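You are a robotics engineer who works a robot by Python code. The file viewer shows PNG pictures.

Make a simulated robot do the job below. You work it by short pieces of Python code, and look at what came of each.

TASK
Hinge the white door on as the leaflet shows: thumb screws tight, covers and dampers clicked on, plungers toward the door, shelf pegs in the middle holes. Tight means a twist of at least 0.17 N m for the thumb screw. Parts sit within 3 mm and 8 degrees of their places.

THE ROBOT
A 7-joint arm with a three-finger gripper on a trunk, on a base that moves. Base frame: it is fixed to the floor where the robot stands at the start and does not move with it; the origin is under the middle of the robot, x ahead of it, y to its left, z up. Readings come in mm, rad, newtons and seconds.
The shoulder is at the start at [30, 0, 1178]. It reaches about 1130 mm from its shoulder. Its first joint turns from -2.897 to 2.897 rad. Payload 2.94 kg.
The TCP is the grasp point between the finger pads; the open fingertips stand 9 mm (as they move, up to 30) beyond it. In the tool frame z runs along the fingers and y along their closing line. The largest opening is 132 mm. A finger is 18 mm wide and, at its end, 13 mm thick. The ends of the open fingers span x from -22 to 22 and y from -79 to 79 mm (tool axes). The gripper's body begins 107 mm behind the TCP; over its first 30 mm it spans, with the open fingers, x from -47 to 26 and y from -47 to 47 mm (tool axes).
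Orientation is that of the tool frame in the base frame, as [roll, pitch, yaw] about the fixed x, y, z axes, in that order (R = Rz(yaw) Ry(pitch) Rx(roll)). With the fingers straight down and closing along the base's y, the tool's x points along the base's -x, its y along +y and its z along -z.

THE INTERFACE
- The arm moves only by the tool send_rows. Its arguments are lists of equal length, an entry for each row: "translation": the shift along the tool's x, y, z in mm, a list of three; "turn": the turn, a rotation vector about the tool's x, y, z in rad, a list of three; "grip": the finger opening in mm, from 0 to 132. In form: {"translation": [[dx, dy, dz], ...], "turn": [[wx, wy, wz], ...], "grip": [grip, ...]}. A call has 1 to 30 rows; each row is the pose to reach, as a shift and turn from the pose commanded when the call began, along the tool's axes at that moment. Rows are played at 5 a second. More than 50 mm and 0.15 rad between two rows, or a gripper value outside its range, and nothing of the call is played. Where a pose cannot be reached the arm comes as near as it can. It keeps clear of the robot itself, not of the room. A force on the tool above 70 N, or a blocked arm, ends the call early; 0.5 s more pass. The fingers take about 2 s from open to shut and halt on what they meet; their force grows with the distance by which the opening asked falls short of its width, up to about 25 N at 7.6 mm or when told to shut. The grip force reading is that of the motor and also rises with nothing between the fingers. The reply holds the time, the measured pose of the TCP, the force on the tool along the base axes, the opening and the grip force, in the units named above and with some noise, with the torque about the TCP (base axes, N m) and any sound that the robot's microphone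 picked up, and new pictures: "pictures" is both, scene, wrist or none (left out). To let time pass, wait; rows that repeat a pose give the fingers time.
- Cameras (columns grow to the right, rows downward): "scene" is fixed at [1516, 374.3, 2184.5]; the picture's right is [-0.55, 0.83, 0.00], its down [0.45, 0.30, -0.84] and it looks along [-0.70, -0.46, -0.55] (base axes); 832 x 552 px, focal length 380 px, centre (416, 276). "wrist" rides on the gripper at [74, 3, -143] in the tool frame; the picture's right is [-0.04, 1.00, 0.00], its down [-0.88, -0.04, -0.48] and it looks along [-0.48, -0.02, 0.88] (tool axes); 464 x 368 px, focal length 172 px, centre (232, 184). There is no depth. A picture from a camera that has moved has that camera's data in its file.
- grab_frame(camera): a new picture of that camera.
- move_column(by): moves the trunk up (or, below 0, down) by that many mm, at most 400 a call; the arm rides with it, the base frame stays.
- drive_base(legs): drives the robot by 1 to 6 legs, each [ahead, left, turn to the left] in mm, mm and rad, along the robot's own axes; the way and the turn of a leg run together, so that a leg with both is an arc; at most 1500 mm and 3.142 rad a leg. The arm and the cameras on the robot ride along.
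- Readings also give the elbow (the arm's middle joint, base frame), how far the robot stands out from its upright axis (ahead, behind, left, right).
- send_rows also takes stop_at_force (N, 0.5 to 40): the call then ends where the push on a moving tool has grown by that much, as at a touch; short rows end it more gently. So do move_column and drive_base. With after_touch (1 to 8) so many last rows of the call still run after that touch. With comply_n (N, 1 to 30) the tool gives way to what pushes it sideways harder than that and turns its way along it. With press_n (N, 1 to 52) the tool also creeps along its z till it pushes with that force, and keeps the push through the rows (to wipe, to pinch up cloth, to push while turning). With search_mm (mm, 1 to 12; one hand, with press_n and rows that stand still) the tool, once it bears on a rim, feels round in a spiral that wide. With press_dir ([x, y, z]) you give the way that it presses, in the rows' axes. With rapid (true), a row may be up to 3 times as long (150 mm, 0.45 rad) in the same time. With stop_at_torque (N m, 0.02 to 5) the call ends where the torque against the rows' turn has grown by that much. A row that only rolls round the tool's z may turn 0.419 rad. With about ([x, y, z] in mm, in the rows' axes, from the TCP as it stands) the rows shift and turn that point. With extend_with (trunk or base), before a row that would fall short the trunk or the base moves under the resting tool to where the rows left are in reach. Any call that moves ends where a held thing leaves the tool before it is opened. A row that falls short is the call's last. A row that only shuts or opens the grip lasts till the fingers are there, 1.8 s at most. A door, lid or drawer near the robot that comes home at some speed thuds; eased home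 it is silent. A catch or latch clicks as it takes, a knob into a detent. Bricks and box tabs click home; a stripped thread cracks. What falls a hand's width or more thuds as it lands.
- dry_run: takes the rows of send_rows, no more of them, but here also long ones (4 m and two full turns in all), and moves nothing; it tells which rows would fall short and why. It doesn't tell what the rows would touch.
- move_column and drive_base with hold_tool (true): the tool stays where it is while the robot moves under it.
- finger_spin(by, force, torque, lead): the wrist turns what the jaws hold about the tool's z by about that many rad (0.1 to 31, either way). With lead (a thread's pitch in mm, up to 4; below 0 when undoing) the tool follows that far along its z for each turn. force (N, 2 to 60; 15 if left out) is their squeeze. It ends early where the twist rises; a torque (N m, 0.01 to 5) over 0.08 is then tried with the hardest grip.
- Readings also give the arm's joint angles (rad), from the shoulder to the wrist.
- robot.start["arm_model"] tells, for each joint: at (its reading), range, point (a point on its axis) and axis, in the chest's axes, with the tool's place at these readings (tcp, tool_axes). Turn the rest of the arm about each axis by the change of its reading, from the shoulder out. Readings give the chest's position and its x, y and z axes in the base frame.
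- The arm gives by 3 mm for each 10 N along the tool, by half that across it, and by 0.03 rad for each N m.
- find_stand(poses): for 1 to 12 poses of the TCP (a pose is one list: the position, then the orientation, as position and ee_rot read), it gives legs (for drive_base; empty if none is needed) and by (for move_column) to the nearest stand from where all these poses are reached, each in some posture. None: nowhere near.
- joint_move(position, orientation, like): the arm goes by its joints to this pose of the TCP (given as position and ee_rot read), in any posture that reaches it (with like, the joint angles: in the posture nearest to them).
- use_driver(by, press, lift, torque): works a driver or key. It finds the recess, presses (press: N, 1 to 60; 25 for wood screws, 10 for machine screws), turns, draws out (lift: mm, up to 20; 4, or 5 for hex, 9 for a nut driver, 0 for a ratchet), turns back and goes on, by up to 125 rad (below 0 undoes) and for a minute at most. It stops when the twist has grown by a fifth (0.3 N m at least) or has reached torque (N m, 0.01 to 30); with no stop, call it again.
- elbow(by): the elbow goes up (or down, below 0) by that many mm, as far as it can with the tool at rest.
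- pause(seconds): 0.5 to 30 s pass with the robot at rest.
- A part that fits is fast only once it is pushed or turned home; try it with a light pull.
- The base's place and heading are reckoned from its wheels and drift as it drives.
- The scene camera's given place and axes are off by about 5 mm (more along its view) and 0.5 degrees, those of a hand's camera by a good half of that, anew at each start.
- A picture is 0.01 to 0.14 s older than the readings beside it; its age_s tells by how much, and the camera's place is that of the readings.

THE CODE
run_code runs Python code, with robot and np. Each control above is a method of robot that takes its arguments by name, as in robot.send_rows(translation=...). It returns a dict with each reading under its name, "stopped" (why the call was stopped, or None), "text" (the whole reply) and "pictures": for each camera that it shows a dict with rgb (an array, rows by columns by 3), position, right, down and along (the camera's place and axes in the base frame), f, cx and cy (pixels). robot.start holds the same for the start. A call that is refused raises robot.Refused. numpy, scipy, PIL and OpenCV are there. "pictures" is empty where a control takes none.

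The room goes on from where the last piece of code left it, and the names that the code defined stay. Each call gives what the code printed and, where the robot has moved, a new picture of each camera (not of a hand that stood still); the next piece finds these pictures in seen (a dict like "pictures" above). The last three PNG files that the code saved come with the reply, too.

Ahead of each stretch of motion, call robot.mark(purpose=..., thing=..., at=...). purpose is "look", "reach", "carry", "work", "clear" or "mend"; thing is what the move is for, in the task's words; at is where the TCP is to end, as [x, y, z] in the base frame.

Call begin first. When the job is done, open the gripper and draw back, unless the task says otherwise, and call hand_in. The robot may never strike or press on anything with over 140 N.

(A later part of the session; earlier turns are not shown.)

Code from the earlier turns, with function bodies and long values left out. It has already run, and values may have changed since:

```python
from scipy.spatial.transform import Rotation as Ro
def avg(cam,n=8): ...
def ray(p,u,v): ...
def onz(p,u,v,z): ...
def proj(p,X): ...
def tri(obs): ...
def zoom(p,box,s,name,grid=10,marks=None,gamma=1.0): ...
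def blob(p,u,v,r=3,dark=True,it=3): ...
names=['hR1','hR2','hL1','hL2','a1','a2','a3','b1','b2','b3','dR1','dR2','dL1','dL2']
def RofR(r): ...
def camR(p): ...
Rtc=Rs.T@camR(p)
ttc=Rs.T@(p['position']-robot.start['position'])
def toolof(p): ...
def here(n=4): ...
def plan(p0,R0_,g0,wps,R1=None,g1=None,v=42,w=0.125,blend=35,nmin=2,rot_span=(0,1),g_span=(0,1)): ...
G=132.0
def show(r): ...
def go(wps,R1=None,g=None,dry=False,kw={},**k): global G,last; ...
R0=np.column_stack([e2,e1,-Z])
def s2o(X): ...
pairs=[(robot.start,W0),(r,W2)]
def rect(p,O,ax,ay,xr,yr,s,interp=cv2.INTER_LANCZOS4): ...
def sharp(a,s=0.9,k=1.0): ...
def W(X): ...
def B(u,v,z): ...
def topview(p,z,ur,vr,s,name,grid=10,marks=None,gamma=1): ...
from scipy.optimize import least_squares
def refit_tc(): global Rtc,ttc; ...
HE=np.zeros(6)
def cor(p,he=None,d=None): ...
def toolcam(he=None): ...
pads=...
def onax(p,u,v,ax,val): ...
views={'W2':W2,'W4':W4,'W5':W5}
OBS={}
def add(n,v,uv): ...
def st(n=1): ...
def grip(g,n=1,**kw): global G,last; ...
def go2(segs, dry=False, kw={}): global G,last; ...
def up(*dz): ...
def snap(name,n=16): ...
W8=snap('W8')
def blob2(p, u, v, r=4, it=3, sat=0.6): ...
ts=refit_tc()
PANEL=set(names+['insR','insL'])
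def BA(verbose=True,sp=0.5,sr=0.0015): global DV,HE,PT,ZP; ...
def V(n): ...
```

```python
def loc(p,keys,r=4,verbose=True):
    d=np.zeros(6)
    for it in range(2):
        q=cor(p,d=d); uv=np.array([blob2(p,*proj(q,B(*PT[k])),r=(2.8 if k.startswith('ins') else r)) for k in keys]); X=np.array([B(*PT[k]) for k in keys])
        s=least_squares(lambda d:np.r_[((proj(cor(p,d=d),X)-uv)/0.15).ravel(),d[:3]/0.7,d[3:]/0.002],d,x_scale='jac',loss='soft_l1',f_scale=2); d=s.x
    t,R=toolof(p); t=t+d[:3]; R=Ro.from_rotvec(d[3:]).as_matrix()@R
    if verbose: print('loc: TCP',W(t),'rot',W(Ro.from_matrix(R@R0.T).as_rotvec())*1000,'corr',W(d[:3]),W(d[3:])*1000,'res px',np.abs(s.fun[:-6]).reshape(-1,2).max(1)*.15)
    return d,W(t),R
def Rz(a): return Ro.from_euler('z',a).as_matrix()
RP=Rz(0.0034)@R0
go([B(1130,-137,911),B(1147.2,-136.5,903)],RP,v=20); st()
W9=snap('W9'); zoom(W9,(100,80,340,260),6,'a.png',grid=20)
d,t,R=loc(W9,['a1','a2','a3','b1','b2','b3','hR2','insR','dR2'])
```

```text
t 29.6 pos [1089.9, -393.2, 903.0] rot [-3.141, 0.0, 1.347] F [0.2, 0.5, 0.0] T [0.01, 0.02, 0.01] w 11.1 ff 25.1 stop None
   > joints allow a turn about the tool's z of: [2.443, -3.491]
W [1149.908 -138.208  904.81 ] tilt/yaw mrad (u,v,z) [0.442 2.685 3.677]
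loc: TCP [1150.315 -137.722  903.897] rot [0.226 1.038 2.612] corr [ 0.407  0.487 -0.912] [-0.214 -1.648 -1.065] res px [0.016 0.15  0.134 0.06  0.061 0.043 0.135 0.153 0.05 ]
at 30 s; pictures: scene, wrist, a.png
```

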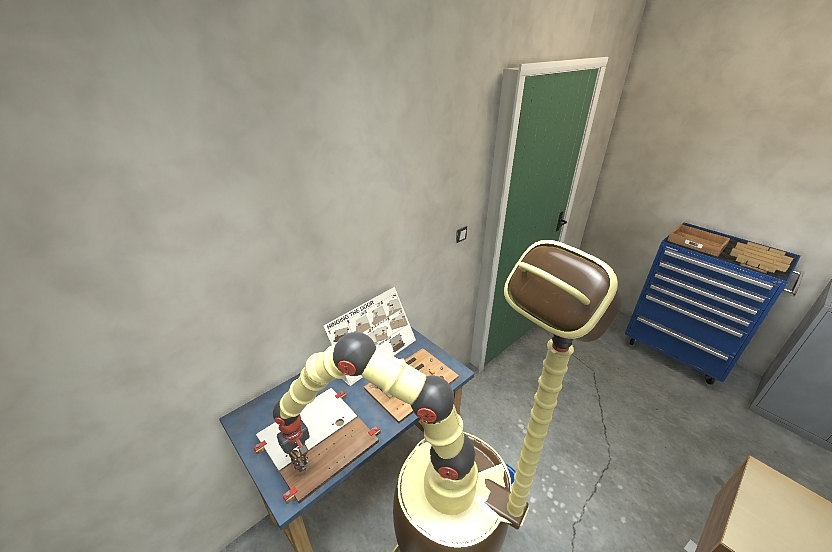

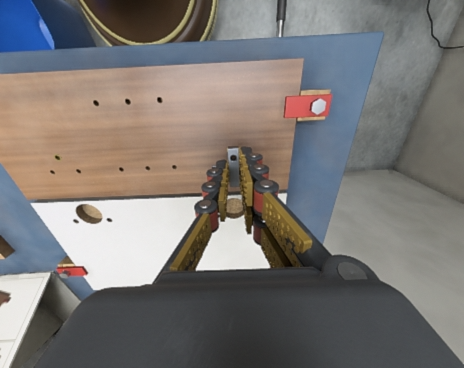

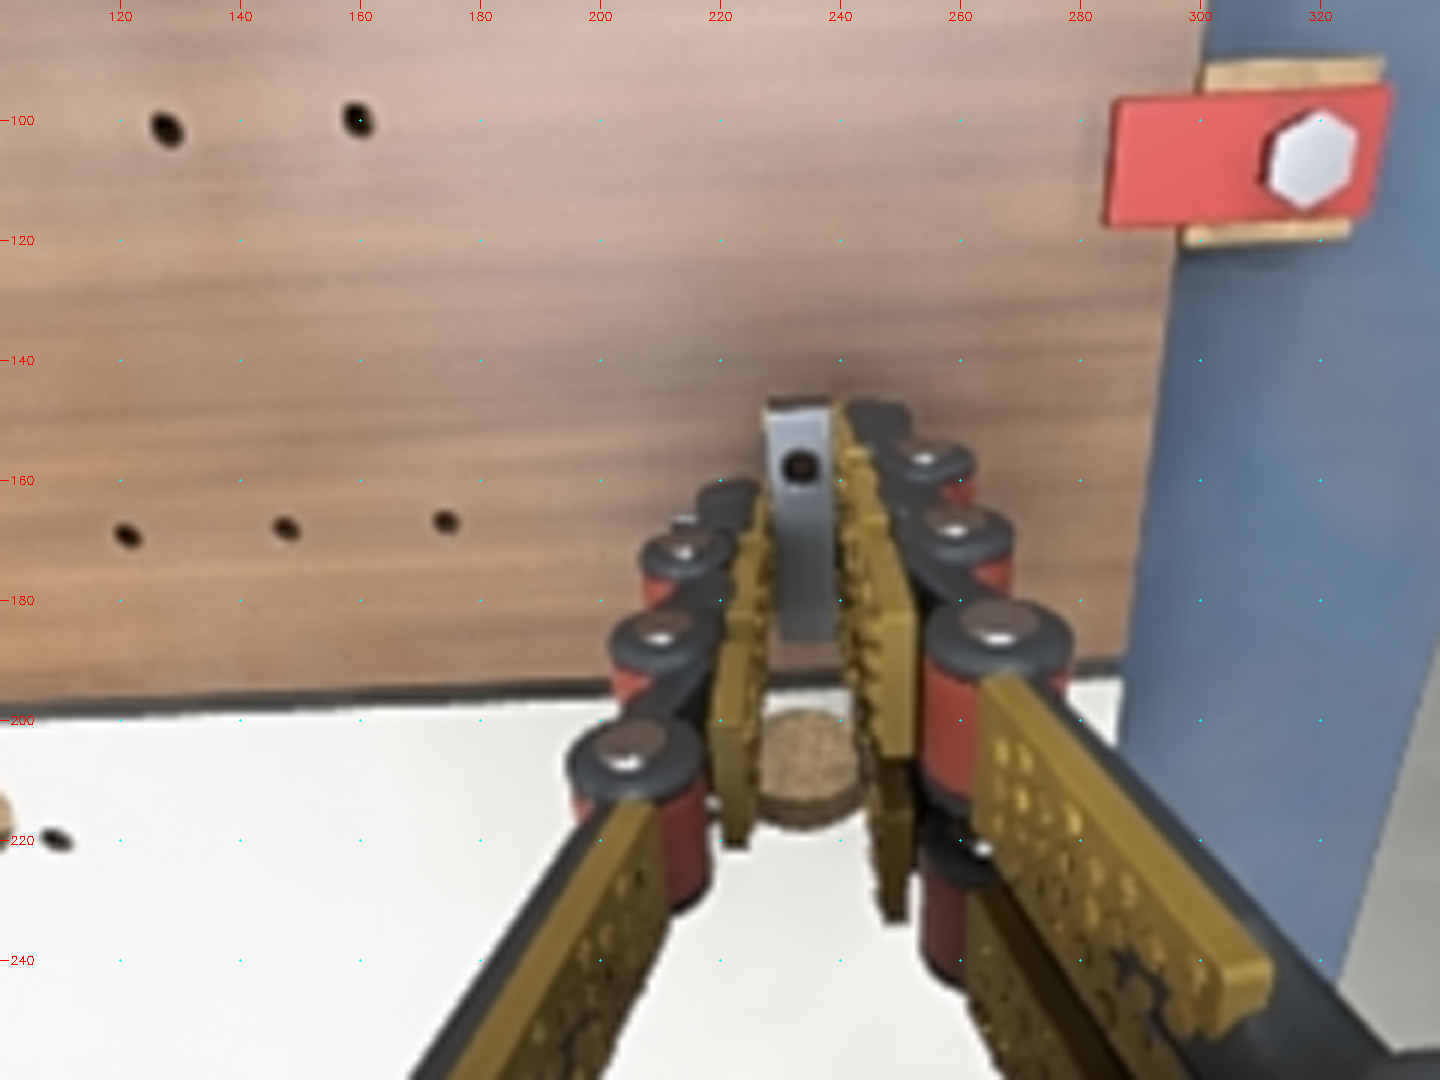

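```python
def rel(ds,rot=None,g=None,**kw):
    # rows as offsets (u,v,z) from the pose commanded now
    global last,G
    _,R=here(1); n=len(ds); T=[(R.T@B(*d)).tolist() for d in ds]
    Tu=[[0,0,0]]*n if rot is None else [(R.T@B(*rot)).tolist()]*n if np.ndim(rot)==1 else [(R.T@B(*x)).tolist() for x in rot]
    gs=[G]*n if g is None else [g]*n if np.isscalar(g) else list(g)
    last=robot.send_rows(translation=T,turn=Tu,grip=[float(x) for x in gs],**kw); G=gs[-1]; show(last); return last
LK=['a1','a2','a3','b1','b2','b3','hR2','insR','dR2']
du,dv=1147.45-t[0],-136.9-t[1]
rel([(du,dv,-z) for z in (1,2,3.5,5,6.5,8,9.5,11,12.5,14,15,16)],stop_at_force=4); st()
W10=snap('W10'); d,t,R=loc(W10,LK); zoom(W10,(190,130,290,230),8,'a.png',grid=5)
```

```text
t 32.9 pos [1088.0, -391.6, 889.5] rot [-3.141, 0.001, 1.347] F [-0.9, 0.2, -1.0] T [0.03, 0.08, -0.01] w 11.1 ff 25.7 stop stopped in row 12: the force on the tool changed by as much as was asked; the commanded pose now lies on the row's line, as far along as the tool got
   > joints allow a turn about the tool's z of: [2.443, -3.491]
   > stopped in row 12: the force on the tool changed by as much as was asked; the commanded pose now lies on the row's line, as far along as the tool got
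W [1147.939 -137.22   889.385] tilt/yaw mrad (u,v,z) [-0.521  3.584  3.113]
loc: TCP [1147.844 -136.883  889.109] rot [-0.667  3.281  2.493] corr [-0.095  0.338 -0.276] [-0.146 -0.303 -0.62 ] res px [0.117 0.129 0.182 0.054 0.069 0.055 0.219 0.156 0.03 ]
at 33 s; pictures: scene, wrist, a.png
```

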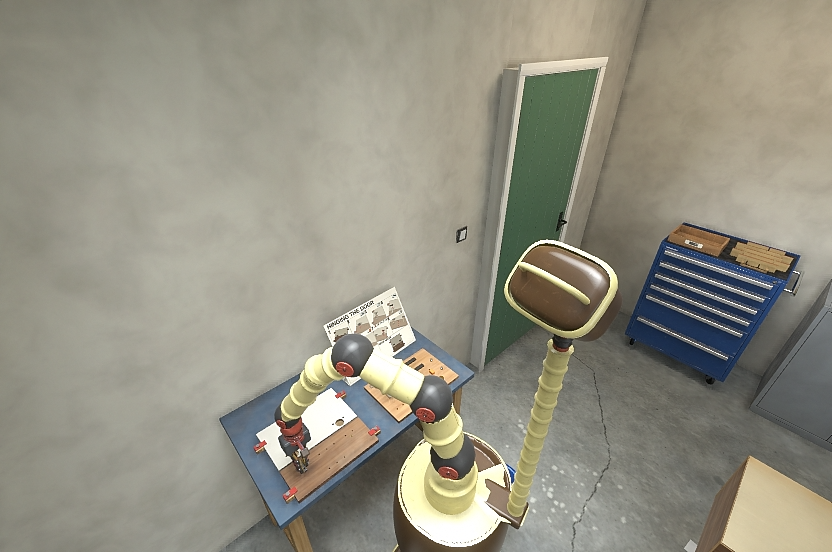

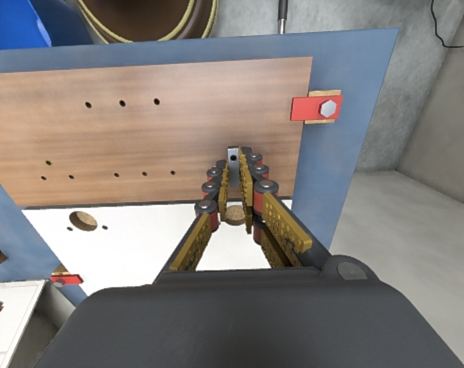

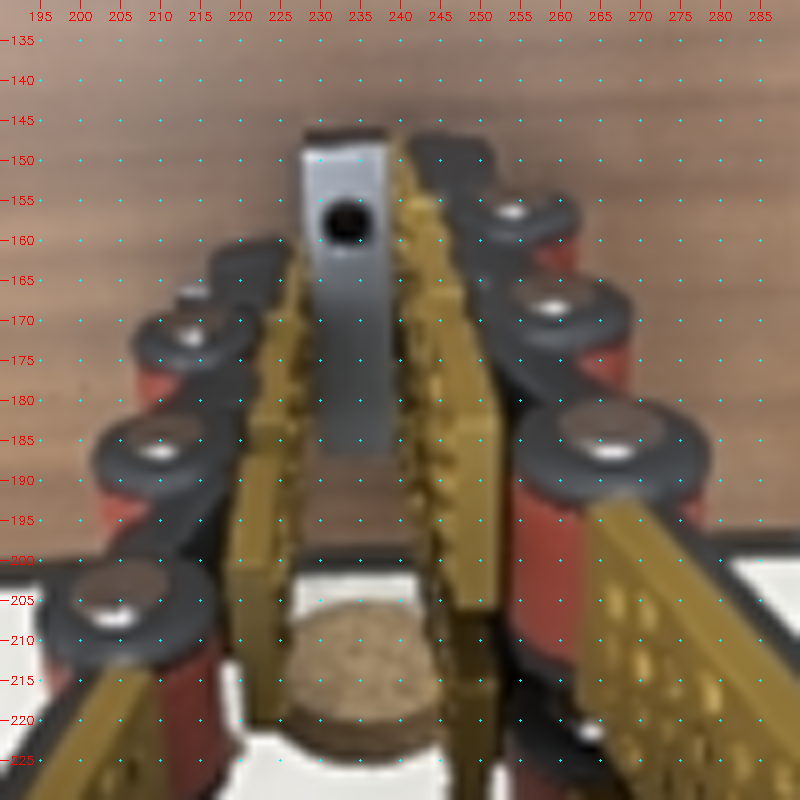

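```python
robot.mark(purpose='work',thing='mounting plate',at=B(1148,-137,888).tolist())
rel([(0,0,0)]*5,press_n=15); st()
W11=snap('W11'); d,t,R=loc(W11,LK); print(blob2(W10,233.4,157.8),blob2(W11,233.4,157.8))
```

```text
t 34.1 pos [1088.0, -391.7, 889.4] rot [-3.141, -0.001, 1.347] F [-3.2, 4.8, 14.9] T [0.09, 0.08, 0.0] w 11.1 ff 24.9 stop None
   > mean force: [-3.47, 4.18, 14.34]
   > joints allow a turn about the tool's z of: [2.443, -3.491]
W [1147.904 -137.33   889.278] tilt/yaw mrad (u,v,z) [0.915 3.673 3.214]
loc: TCP [1147.869 -137.011  888.996] rot [1.069 3.505 2.226] corr [-0.034  0.32  -0.282] [ 0.153 -0.167 -0.988] res px [0.087 0.128 0.155 0.086 0.057 0.067 0.221 0.135 0.051]
[233.631 158.146] [233.547 158.125]
at 34 s; pictures: scene, wrist
```

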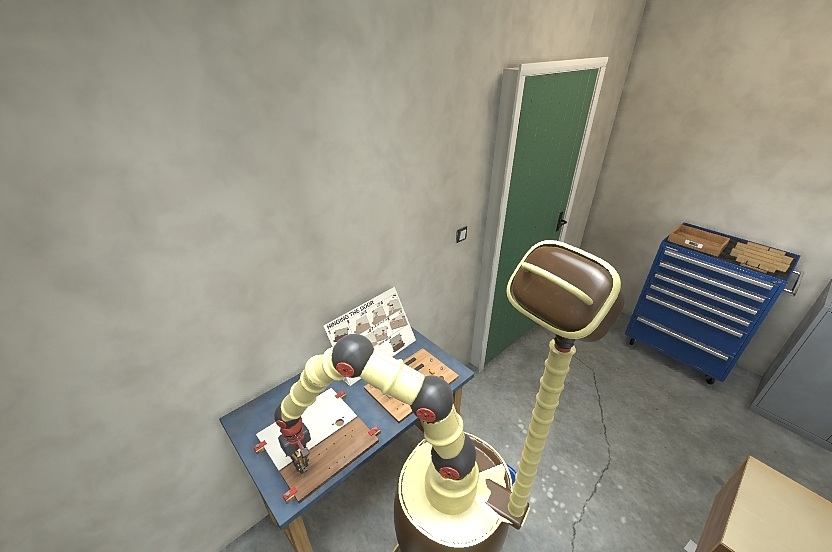

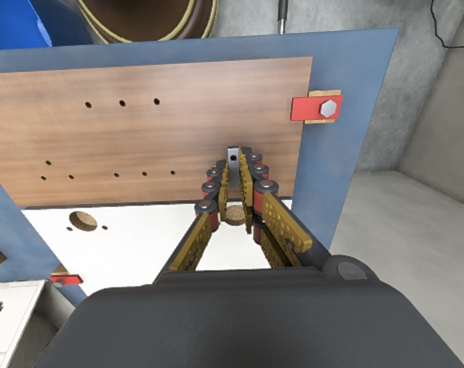

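```python
CMD=None; HIST=[]
def go3(segs,start=None,dry=False,**kw):
    # like go2, but starts from the tracked commanded pose; waypoints in (u,v,z)
    global G,last,CMD
    p0,Rc=start if start is not None else (CMD if CMD is not None else here(1))
    T=[];Tu=[];Gr=[]; p=p0;R=Rc;g=G
    for s in segs:
        s=dict(s); wps=[B(*x) for x in s.pop('wps')]; R1=s.pop('R',None); g1=s.pop('g',None)
        if s.pop('raw',False):
            rv=[0,0,0] if R1 is None else Ro.from_matrix(R.T@R1).as_rotvec()
            rows=dict(translation=[(np.array(x)-p)@R for x in wps],turn=[rv]*len(wps),grip=[g if g1 is None else g1]*len(wps))
        else: rows=plan(p,R,g,wps,R1,g1,**s)
        for t,w_,gg in zip(rows['translation'],rows['turn'],rows['grip']):
            P=p+R@np.array(t); Rr=R@Ro.from_rotvec(w_).as_matrix()
            T.append(np.round((P-p0)@Rc,4).tolist()); Tu.append(np.round(Ro.from_matrix(Rc.T@Rr).as_rotvec(),6).tolist()); Gr.append(float(gg))
        p,R,g=P,Rr,gg
    if dry: print(len(Gr),robot.dry_run(translation=T,turn=Tu,grip=Gr)['text']); return
    last=robot.send_rows(translation=T,turn=Tu,grip=Gr,**kw); G=Gr[-1]; show(last)
    a,Ra=here(1)
    if last['stopped'] or 'press_n' in kw or 'comply_n' in kw: CMD=None
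    else:
        CMD=(p,R); print('rows',len(Gr),'actual-cmd',W(a-p),W(Ro.from_matrix(Ra@R.T).as_rotvec())*1000)
    return last
def raw(wps,**k): return dict(wps=wps,raw=True,**k)
def cmd_from_force(F):
    a,R=here(1); F=np.array(F); return a-F*np.array([.15,.15,.3]),R
a=W(here(1)[0]); s0=cmd_from_force([-3.4,4.3,14.8])
robot.mark(purpose='clear',thing='mounting plate',at=B(*(a+[0,0,20])).tolist())
go3([raw([a+[0,0,.3]]),raw([a+[0,0,.3]],g=24),raw([a+[0,0,5],a+[0,0,14]])],start=s0)
W12=snap('W12')
robot.mark(purpose='reach',thing='hinge',at=B(717.8,-221,888).tolist())
go3([dict(wps=[(1125,-142,925),(760,-215,922),(717.8,-221,904)],R=RP,g=38,blend=30)]); st()
W13=snap('W13'); zoom(W12,(190,130,290,230),8,'a.png',grid=5); zoom(W13,(0,0,464,280),4,'b.png',grid=20)
```

```text
t 35.7 pos [1088.0, -390.6, 903.2] rot [-3.141, -0.001, 1.347] F [1.0, -0.2, 0.3] T [0.04, -0.03, -0.01] w 24.8 ff 0.1 stop None
   > joints allow a turn about the tool's z of: [2.443, -3.491]
rows 4 actual-cmd [ 0.211 -0.005 -0.36 ] [-0.577 -0.714 -2.477]
t 39.8 pos [648.9, -373.9, 900.1] rot [3.138, 0.0, 1.345] F [0.1, -0.6, 0.3] T [0.02, -0.03, 0.01] w 36.3 ff 0.1 stop None
   > joints allow a turn about the tool's z of: [3.142, -2.618]
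rows 14 actual-cmd [-0.199  2.67  -4.32 ] [ 0.618 -2.37  -0.576]
W [ 717.601 -218.33   899.68 ] tilt/yaw mrad (u,v,z) [ 0.614 -2.371  2.824]
at 40 s; pictures: scene, wrist, a.png, b.png
```

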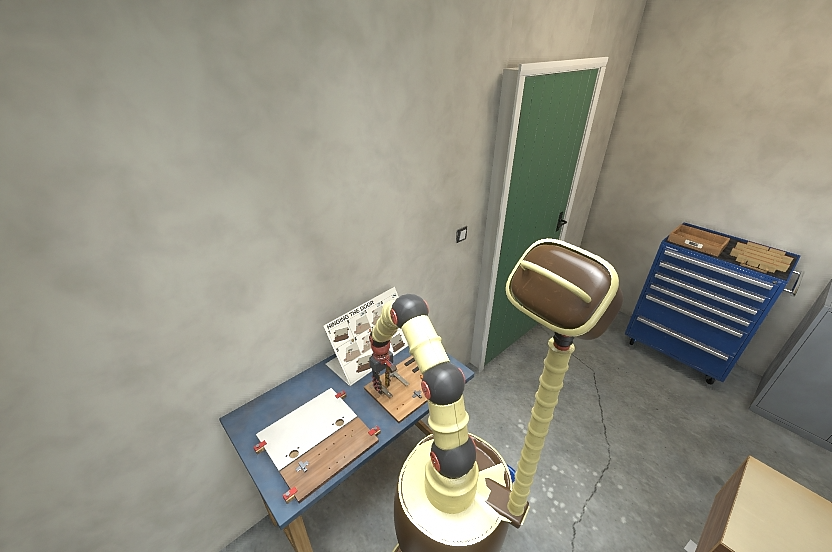

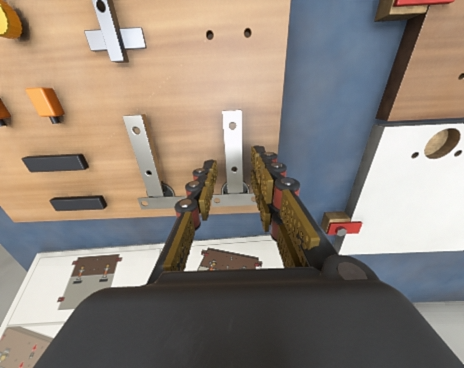

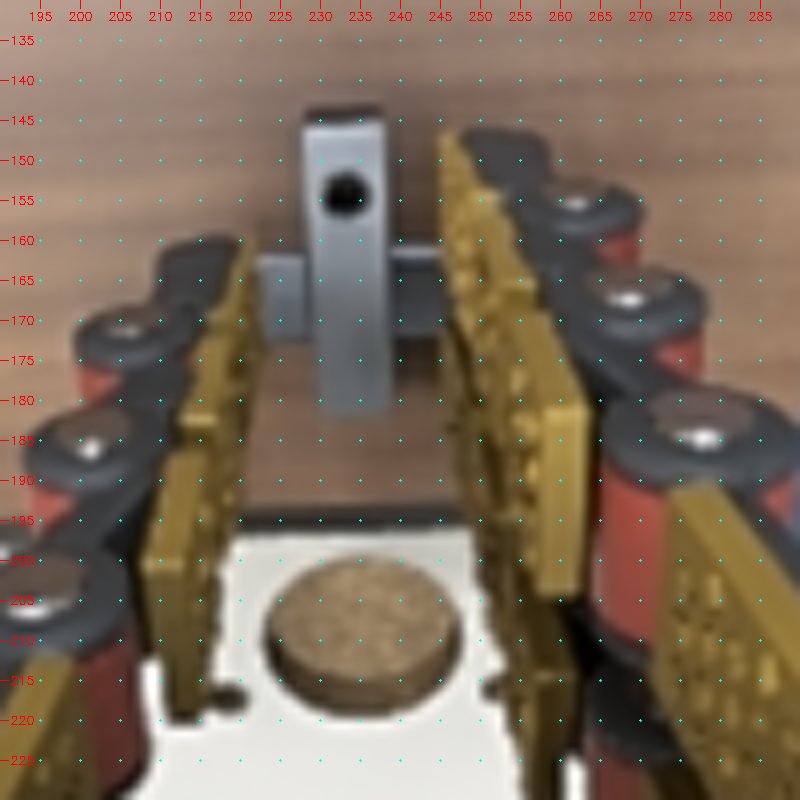

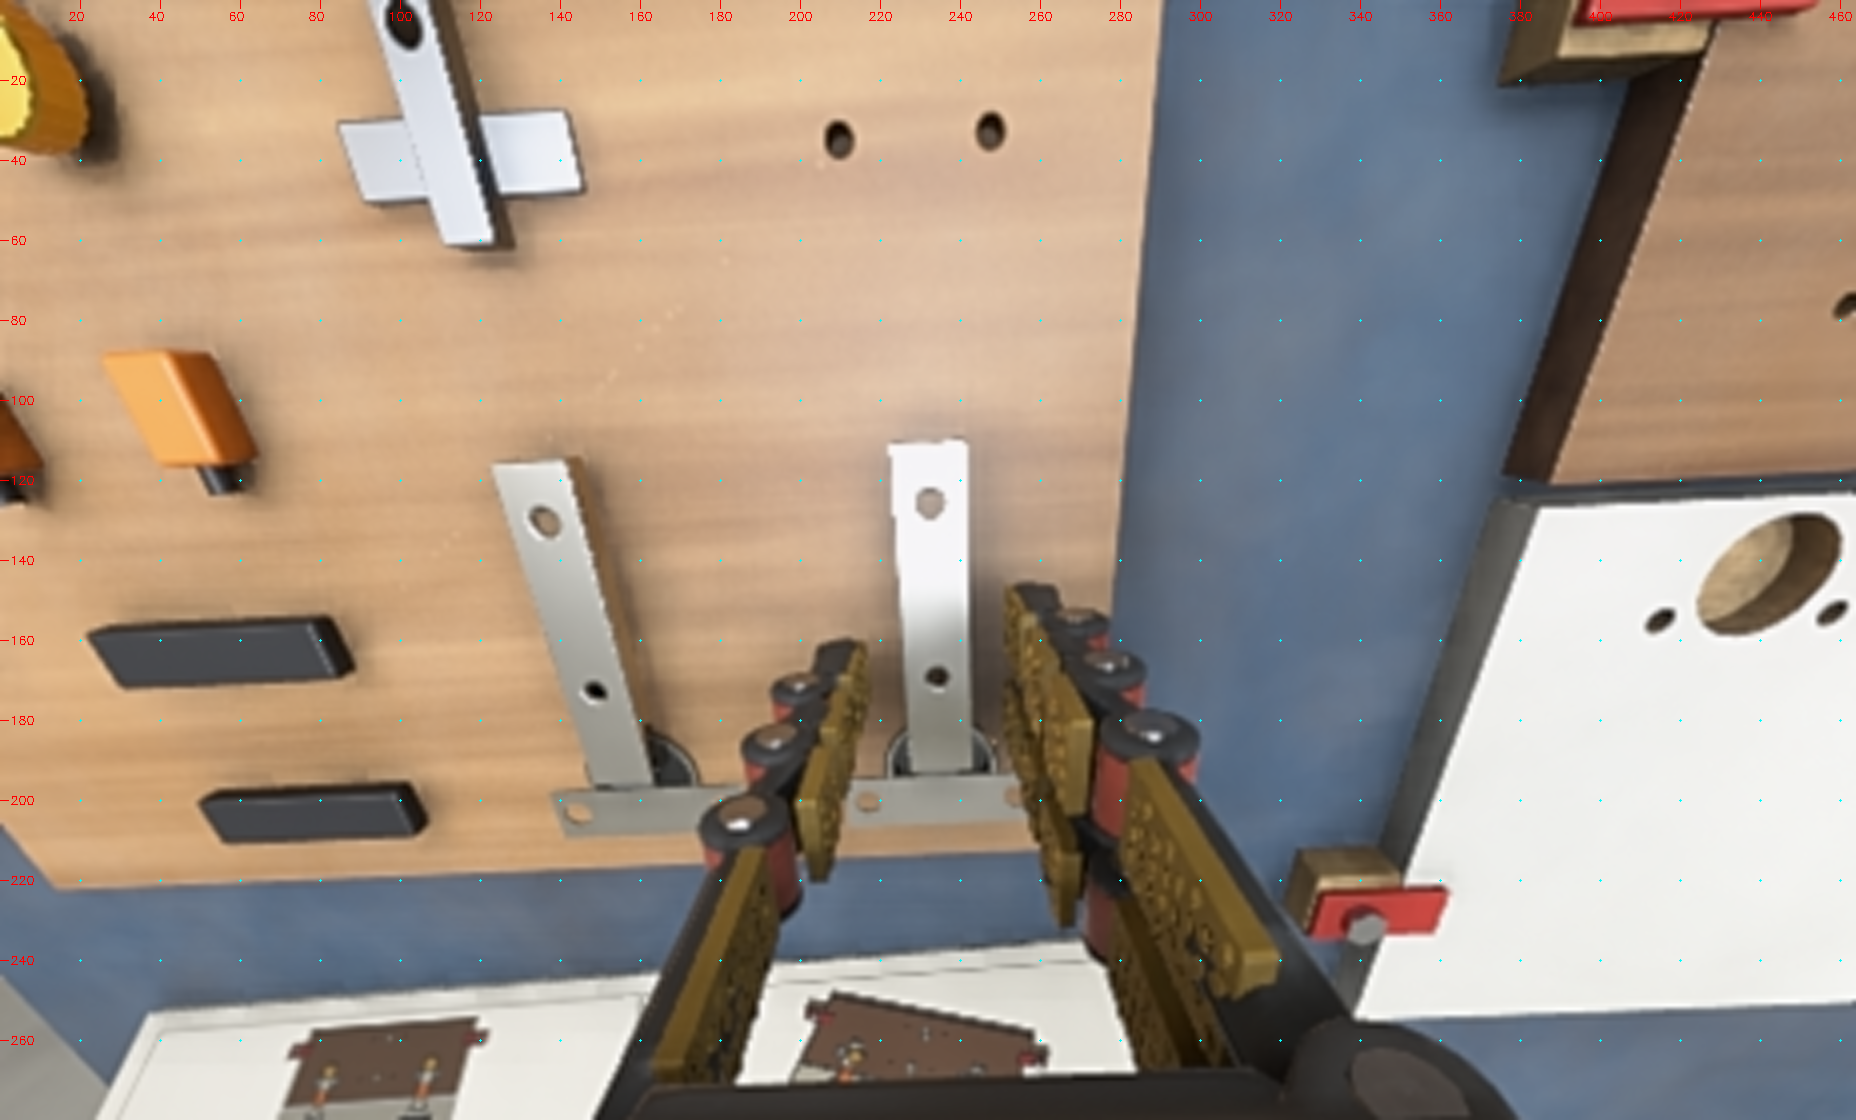

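```python
for n,uv in dict(gLh=(232.5,125.5),gLd=(234.3,169.2),gRh=(136.1,130.2),fl1=(217,200.3),bdc=(13.3,222.3),wing=(146.3,47.7),wing2=(84.3,30.3),pRh=(100.8,5.5)).items(): add(n,'W13',uv)
add('dR1','W13',blob2(W13,415,155,r=5)); add('dR2','W13',blob2(W13,458,153,r=5))
add('gRd','W13',(148.7,172.7)); add('gRd','W4',(203.3,174.2)); add('fl3','W13',(144.6,203.2)); add('fl3','W4',(192.8,200.2))
add('k1','W13',blob2(W13,209.7,34.8,r=6)); add('k2','W13',blob2(W13,247.5,32.7,r=6))
for vn in('W9','W12'):
    q=cor(views[vn])
    for k in LK+['hR1','dR1']: add(k,vn,blob2(q,*proj(q,B(*PT[k])),r=2.8 if k.startswith('ins') else 4))
add('dL1','W12',(218.4,217.4))
BA()
print([W(onz(V('W13'),*OBS[k]['W13'],854.7)) for k in('k1','k2')])
topview(V('W13'),868,(680,755),(-290,-150),8,'a.png',grid=5)
topview(V('W12'),ZP,(1110,1185),(-240,-100),8,'b.png',grid=5)
zoom(W13,(115,105,185,215),9,'c.png',grid=5)
```

```text
HE [-0.809 -3.174 -0.275] [-4.497 -2.181  1.167] sd [0.588 0.331 1.059] [1.253 1.705 1.219] [  0.829   0.02  857.299] rms 0.4435273721939809
W2 [-0.166  0.009 -0.19 ] [0.132 0.395 1.286]
W4 [ 0.199 -0.09  -0.639] [ 0.304  0.559 -0.501]
W5 [0.081 0.546 0.336] [-0.795  0.488  0.68 ]
W8 [ 0.118 -0.848  0.512] [-0.506  0.098 -0.917]
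W9 [ 0.319 -0.031 -0.511] [-0.174 -1.125 -1.17 ]
W12 [-0.255  0.738  0.213] [0.315 0.412 1.107]
W13 [-0.303 -0.317  0.201] [ 0.295 -0.906 -0.378]
hR1 [ 931.444 -142.438  857.251]
hR2 [ 963.444 -142.42   857.251]
hL1 [1131.357 -142.07   857.288]
hL2 [1163.281 -142.069  857.288]
a1 [1015.458 -142.298  857.286]
a2 [1047.486 -142.267  857.314]
a3 [1079.444 -142.175  857.308]
b1 [1015.342  -70.436  857.279]
b2 [1047.382  -70.438  857.315]
b3 [1079.262  -70.323  857.298]
dR1 [ 923.628 -218.519  857.285]
dR2 [ 971.665 -218.32   857.329]
dL1 [1123.444 -217.971  857.302]
dL2 [1171.458 -217.874  857.285]
pLh [717.429 -85.258 865.452]
pRh [622.896 -85.408 865.412]
gLh [ 717.671 -175.216  869.208]
gLd [ 717.918 -221.62   868.868]
gRh [ 622.9   -175.579  868.145]
fl1 [ 693.968 -269.649  856.679]
fl2 [ 742.396 -270.057  856.022]
bdc [ 408.875 -293.149  855.655]
wing [ 646.457 -109.999  856.98 ]
wing2 [599.56  -96.943 858.026]
insR [ 947.304 -124.628  857.415]
insL [1147.322 -124.222  857.292]
gRd [ 623.255 -221.202  869.095]
fl3 [ 598.694 -270.39   855.543]
[array([ 701.552, -103.274,  854.7  ]), array([ 733.645, -103.15 ,  854.7  ])]
at 40 s; pictures: a.png, b.png, c.png
```

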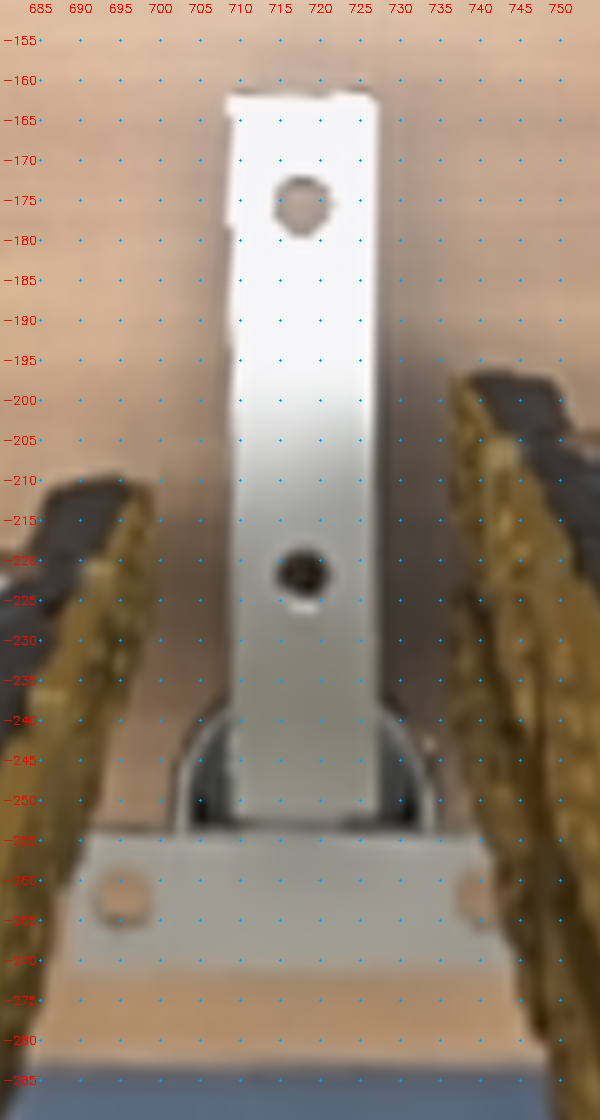

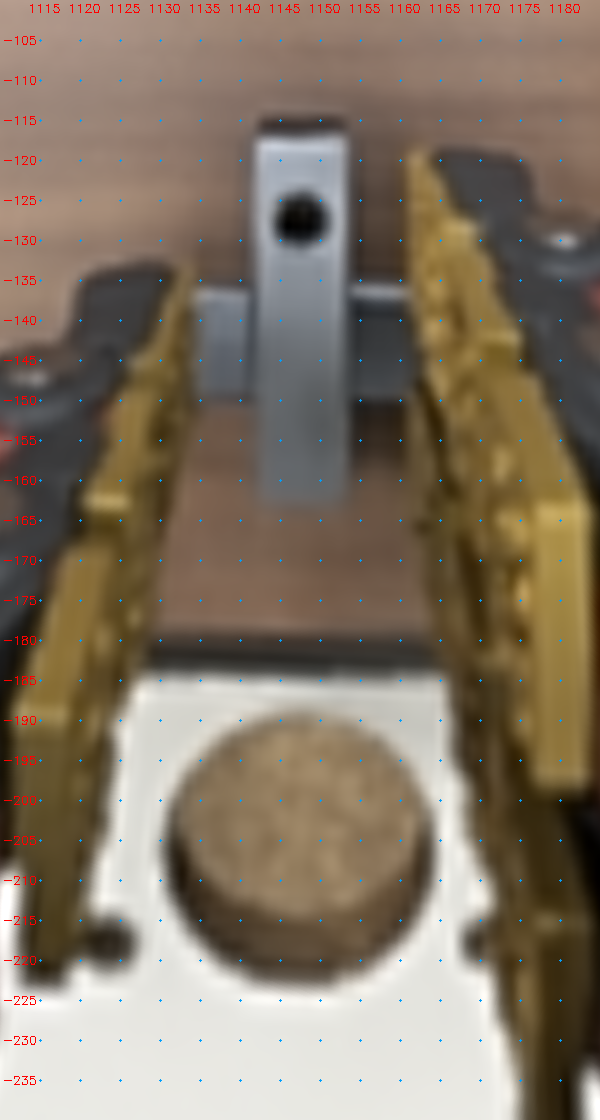

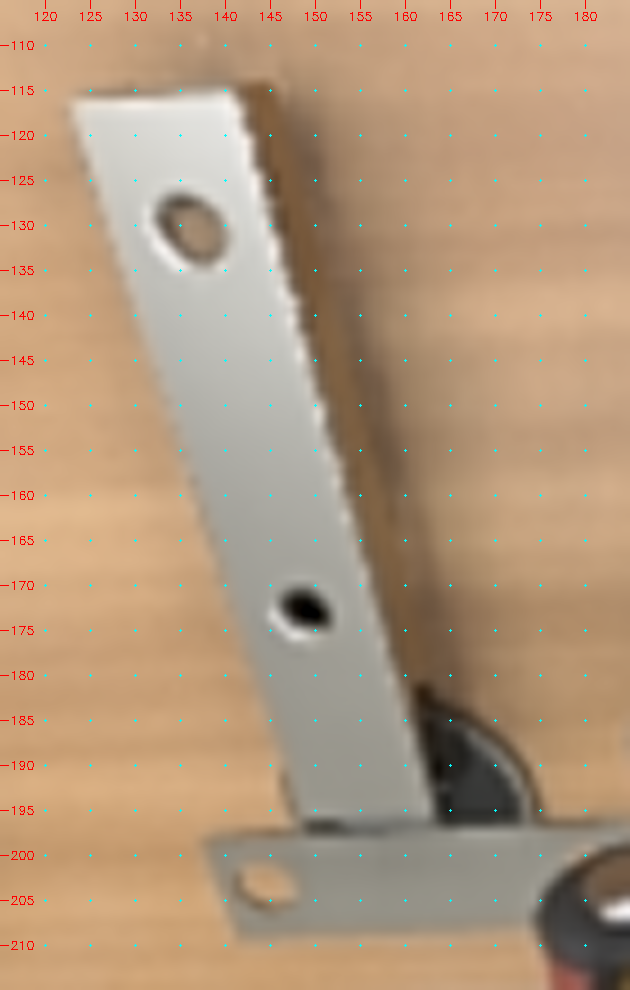

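```python
go3([dict(wps=[(717.9,-220,888.5)],g=28,v=6)],stop_at_force=5); st()
W14=snap('W14'); zoom(W14,(190,110,290,230),8,'a.png',grid=5)
```

```text
t 41.1 pos [650.4, -374.0, 885.9] rot [3.137, -0.005, 1.346] F [1.2, 0.5, 2.1] T [0.06, 0.04, -0.02] w 28.6 ff 0.2 stop None
   > joints allow a turn about the tool's z of: [3.142, -2.618]
rows 6 actual-cmd [ 0.595  1.861 -2.378] [ 4.069 -3.141 -2.04 ]
W [ 718.495 -218.139  886.122] tilt/yaw mrad (u,v,z) [ 4.064 -3.148  1.36 ]
at 41 s; pictures: scene, wrist, a.png
```

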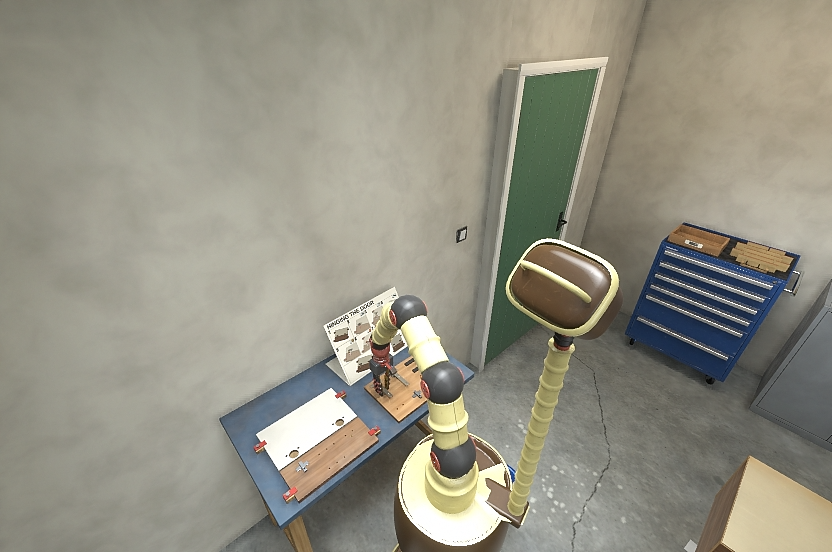

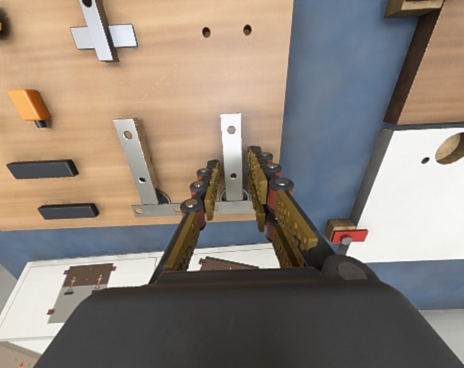

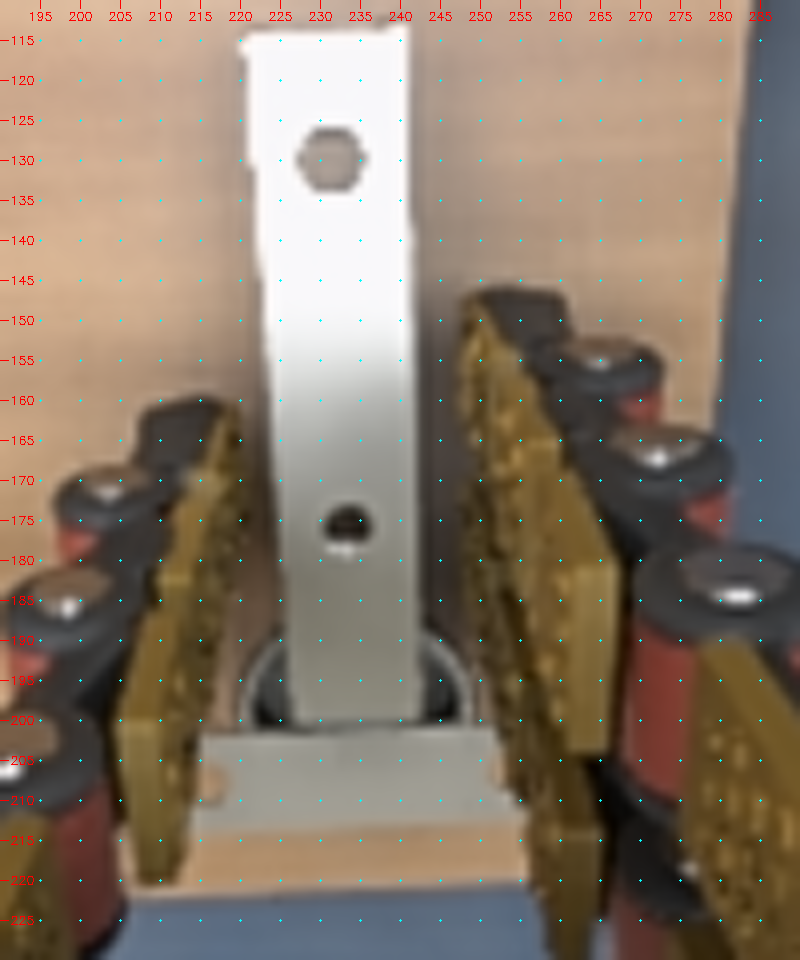

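```python
go3([raw([(717.3,-220,890)]),raw([(717.3,-220,890)]*2,g=0)]); st()
W15=snap('W15'); zoom(W15,(190,110,290,230),8,'a.png',grid=5)
PT['k1']=np.array([701.55,-103.3,854.7]);PT['k2']=np.array([733.65,-103.15,854.7])
d,t,R=loc(W15,['k1','k2','dR1','gRd'],r=6)
gh=blob2(W15,232.3,130,r=5.5); gd=blob2(W15,234,175.5,r=4); print(gh,gd)
```

```text
t 42.6 pos [649.2, -372.5, 886.2] rot [3.137, -0.006, 1.346] F [-0.3, 0.3, 0.0] T [0.03, 0.04, 0.02] w 18.0 ff 25.0 stop None
   > mean force: [-0.37, 0.33, 0.01]
   > joints allow a turn about the tool's z of: [3.142, -2.618]
rows 3 actual-cmd [ 0.251  1.788 -2.947] [ 4.9   -6.048 -3.   ]
W [ 717.551 -218.212  887.053] tilt/yaw mrad (u,v,z) [ 4.89  -6.056  0.4  ]
loc: TCP [ 717.073 -217.02   886.377] rot [ 3.598 -5.323  1.02 ] corr [-0.478  1.193 -0.676] [-1.294  0.731  0.618] res px [0.119 0.056 0.156 0.244]
[232.355 130.493] [234.257 176.154]
at 43 s; pictures: scene, wrist, a.png
```

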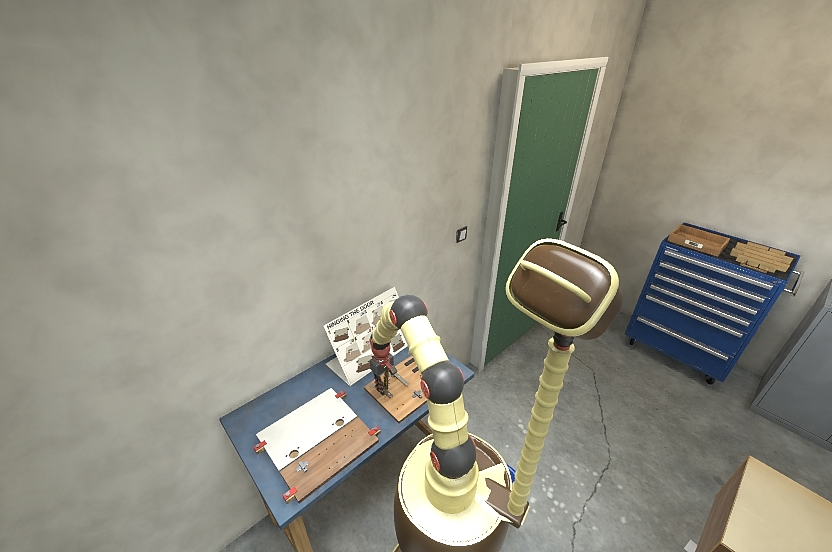

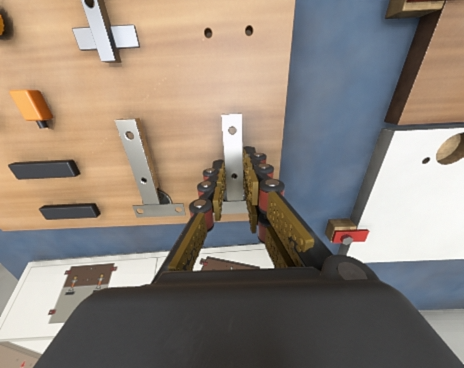

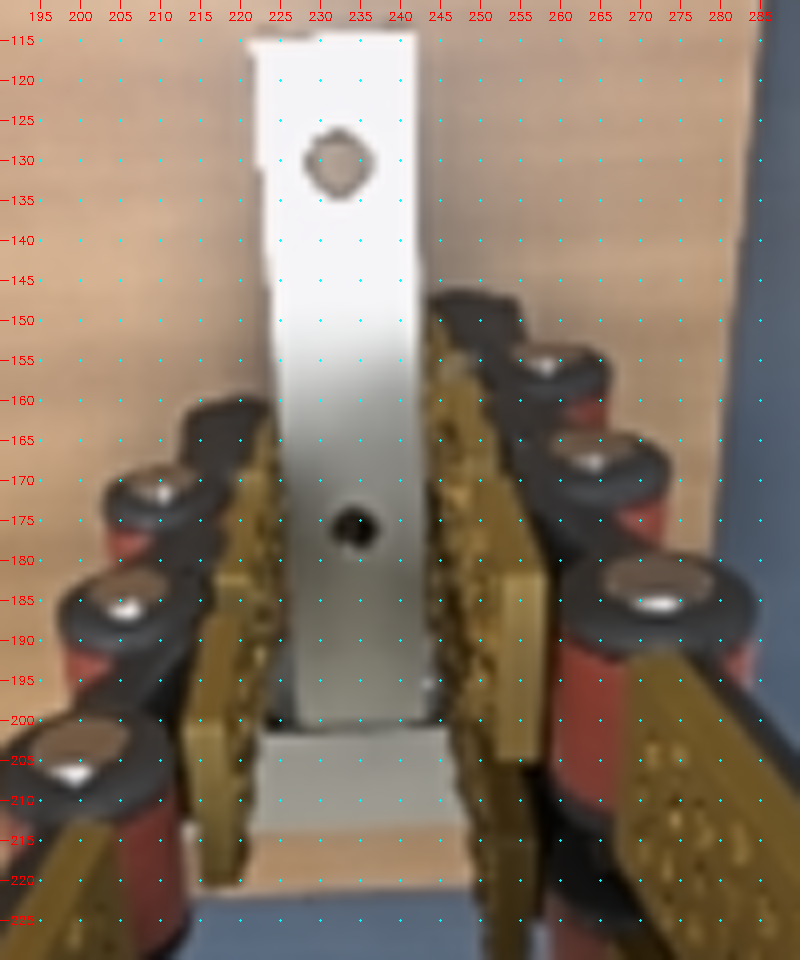

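```python
tc=toolcam(); h1=onax(tc,*gh,2,17.4); h2=onax(tc,*gd,2,17.4); print(h1,h2)
def Rw(a,b,c): return Ro.from_rotvec(B(a,b,c)/1000).as_matrix()@R0
RH=Rw(3.5,-2,2)
tH=np.array([1147.4,-124.2,0])-W(RH@h1)*[1,1,0]+[0,0,888.3]; print(tH)
robot.mark(purpose='carry',thing='hinge',at=B(*tH).tolist())
c=W(CMD[0])
go3([raw([c+[0,0,z] for z in(3,8,15)]),dict(wps=[c+[0,0,40],(1120,tH[1]-5,930),(tH[0],tH[1],911)],R=RH,blend=22),raw([(tH[0],tH[1],909.5)])]); st()
W16=snap('W16'); d,t,R=loc(W16,LK); zoom(W16,(190,100,290,230),8,'a.png',grid=5)
print(blob2(W16,*gh,r=5.5),blob2(W16,*gd))
```

```text
[41.419  0.121 17.4  ] [-4.656  0.097 17.4  ]
[1147.327 -165.68   888.3  ]
t 47.5 pos [1081.7, -417.0, 908.3] rot [3.139, -0.006, 1.346] F [-0.6, -0.3, -1.2] T [0.0, 0.01, -0.06] w 18.0 ff 24.8 stop None
   > joints allow a turn about the tool's z of: [2.443, -3.491]
rows 18 actual-cmd [-0.792  1.963 -0.671] [1.914 0.855 0.027]
W [1146.535 -163.717  908.829] tilt/yaw mrad (u,v,z) [ 5.415 -1.147  2.023]
loc: TCP [1147.212 -164.245  909.07 ] rot [ 5.239 -1.185  1.01 ] corr [ 0.677 -0.529  0.241] [-0.175 -0.036 -1.014] res px [0.109 0.083 0.035 0.091 0.009 0.069 0.054 0.035 0.063]
[232.26  130.407] [234.244 175.567]
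at 48 s; pictures: scene, wrist, a.png
```

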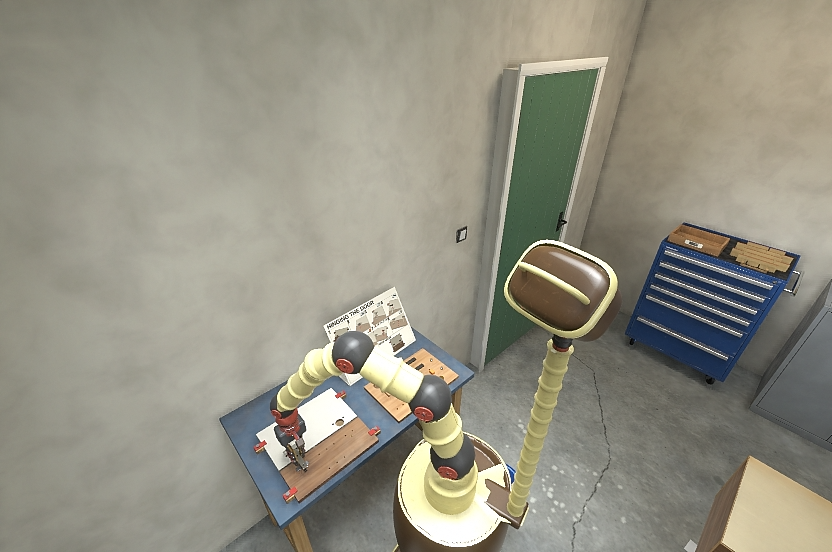

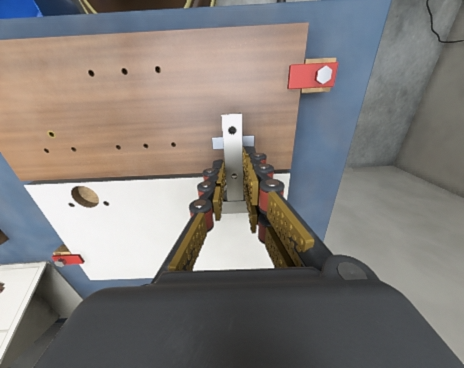

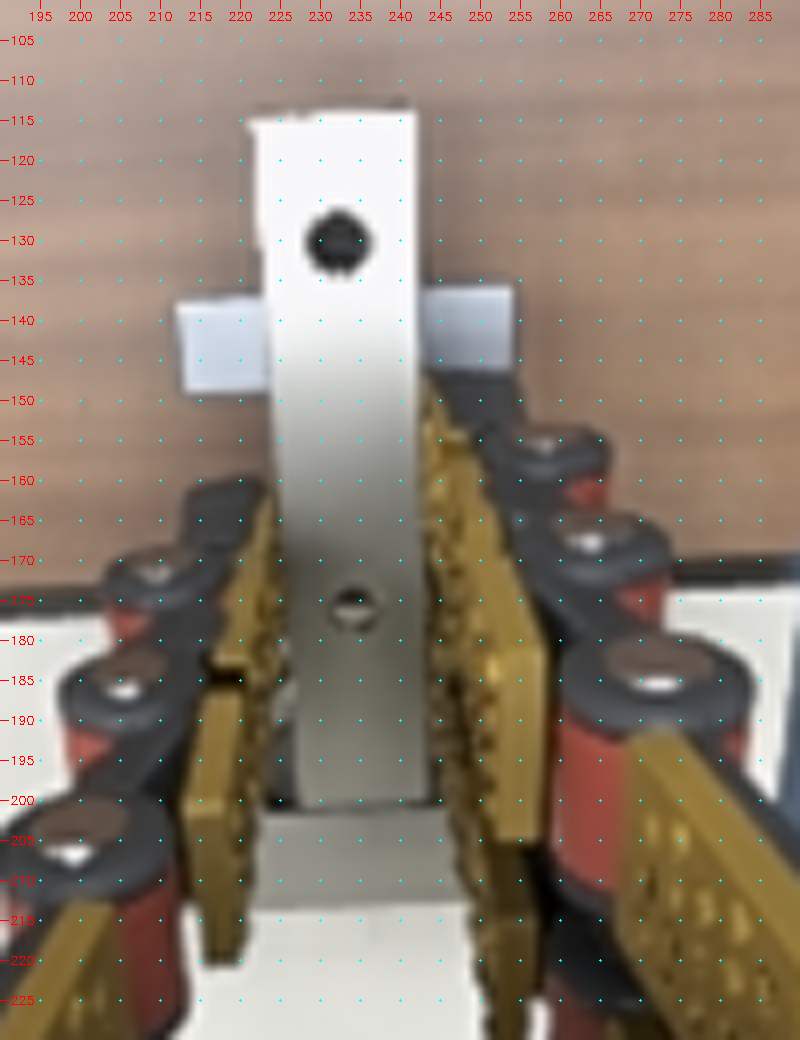

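```python
c=W(CMD[0]); du,dv=1147.35-t[0],-165.4-t[1]
go3([raw([c+[du,dv,-z] for z in (2,5,7,8.5,10,11.5,13.5,16,18,19.5,21,22,23)],R=Rw(2,-2,2.5))],stop_at_force=4); st()
W17=snap('W17'); d,t,R=loc(W17,LK); zoom(W17,(190,100,290,230),8,'a.png',grid=5)
print(blob2(W17,*gh,r=5.5),blob2(W17,*gd))
```

```text
t 49.5 pos [1080.4, -419.9, 897.8] rot [3.139, -0.006, 1.346] F [-0.2, 0.5, 0.3] T [0.0, -0.05, 0.0] w 18.0 ff 25.1 stop stopped in row 8: the force on the tool changed by as much as was asked; the commanded pose now lies on the row's line, as far along as the tool got
   > joints allow a turn about the tool's z of: [2.443, -3.491]
   > stopped in row 8: the force on the tool changed by as much as was asked; the commanded pose now lies on the row's line, as far along as the tool got
W [1146.974 -166.42   899.265] tilt/yaw mrad (u,v,z) [ 4.859 -2.667  2.378]
loc: TCP [1147.085 -165.899  898.433] rot [ 4.802 -2.731  0.938] corr [ 0.111  0.521 -0.832] [-0.054 -0.06  -1.44 ] res px [0.051 0.022 0.056 0.009 0.092 0.035 0.148 0.023 0.048]
[232.355 130.169] [234.332 176.229]
at 50 s; pictures: scene, wrist, a.png
```

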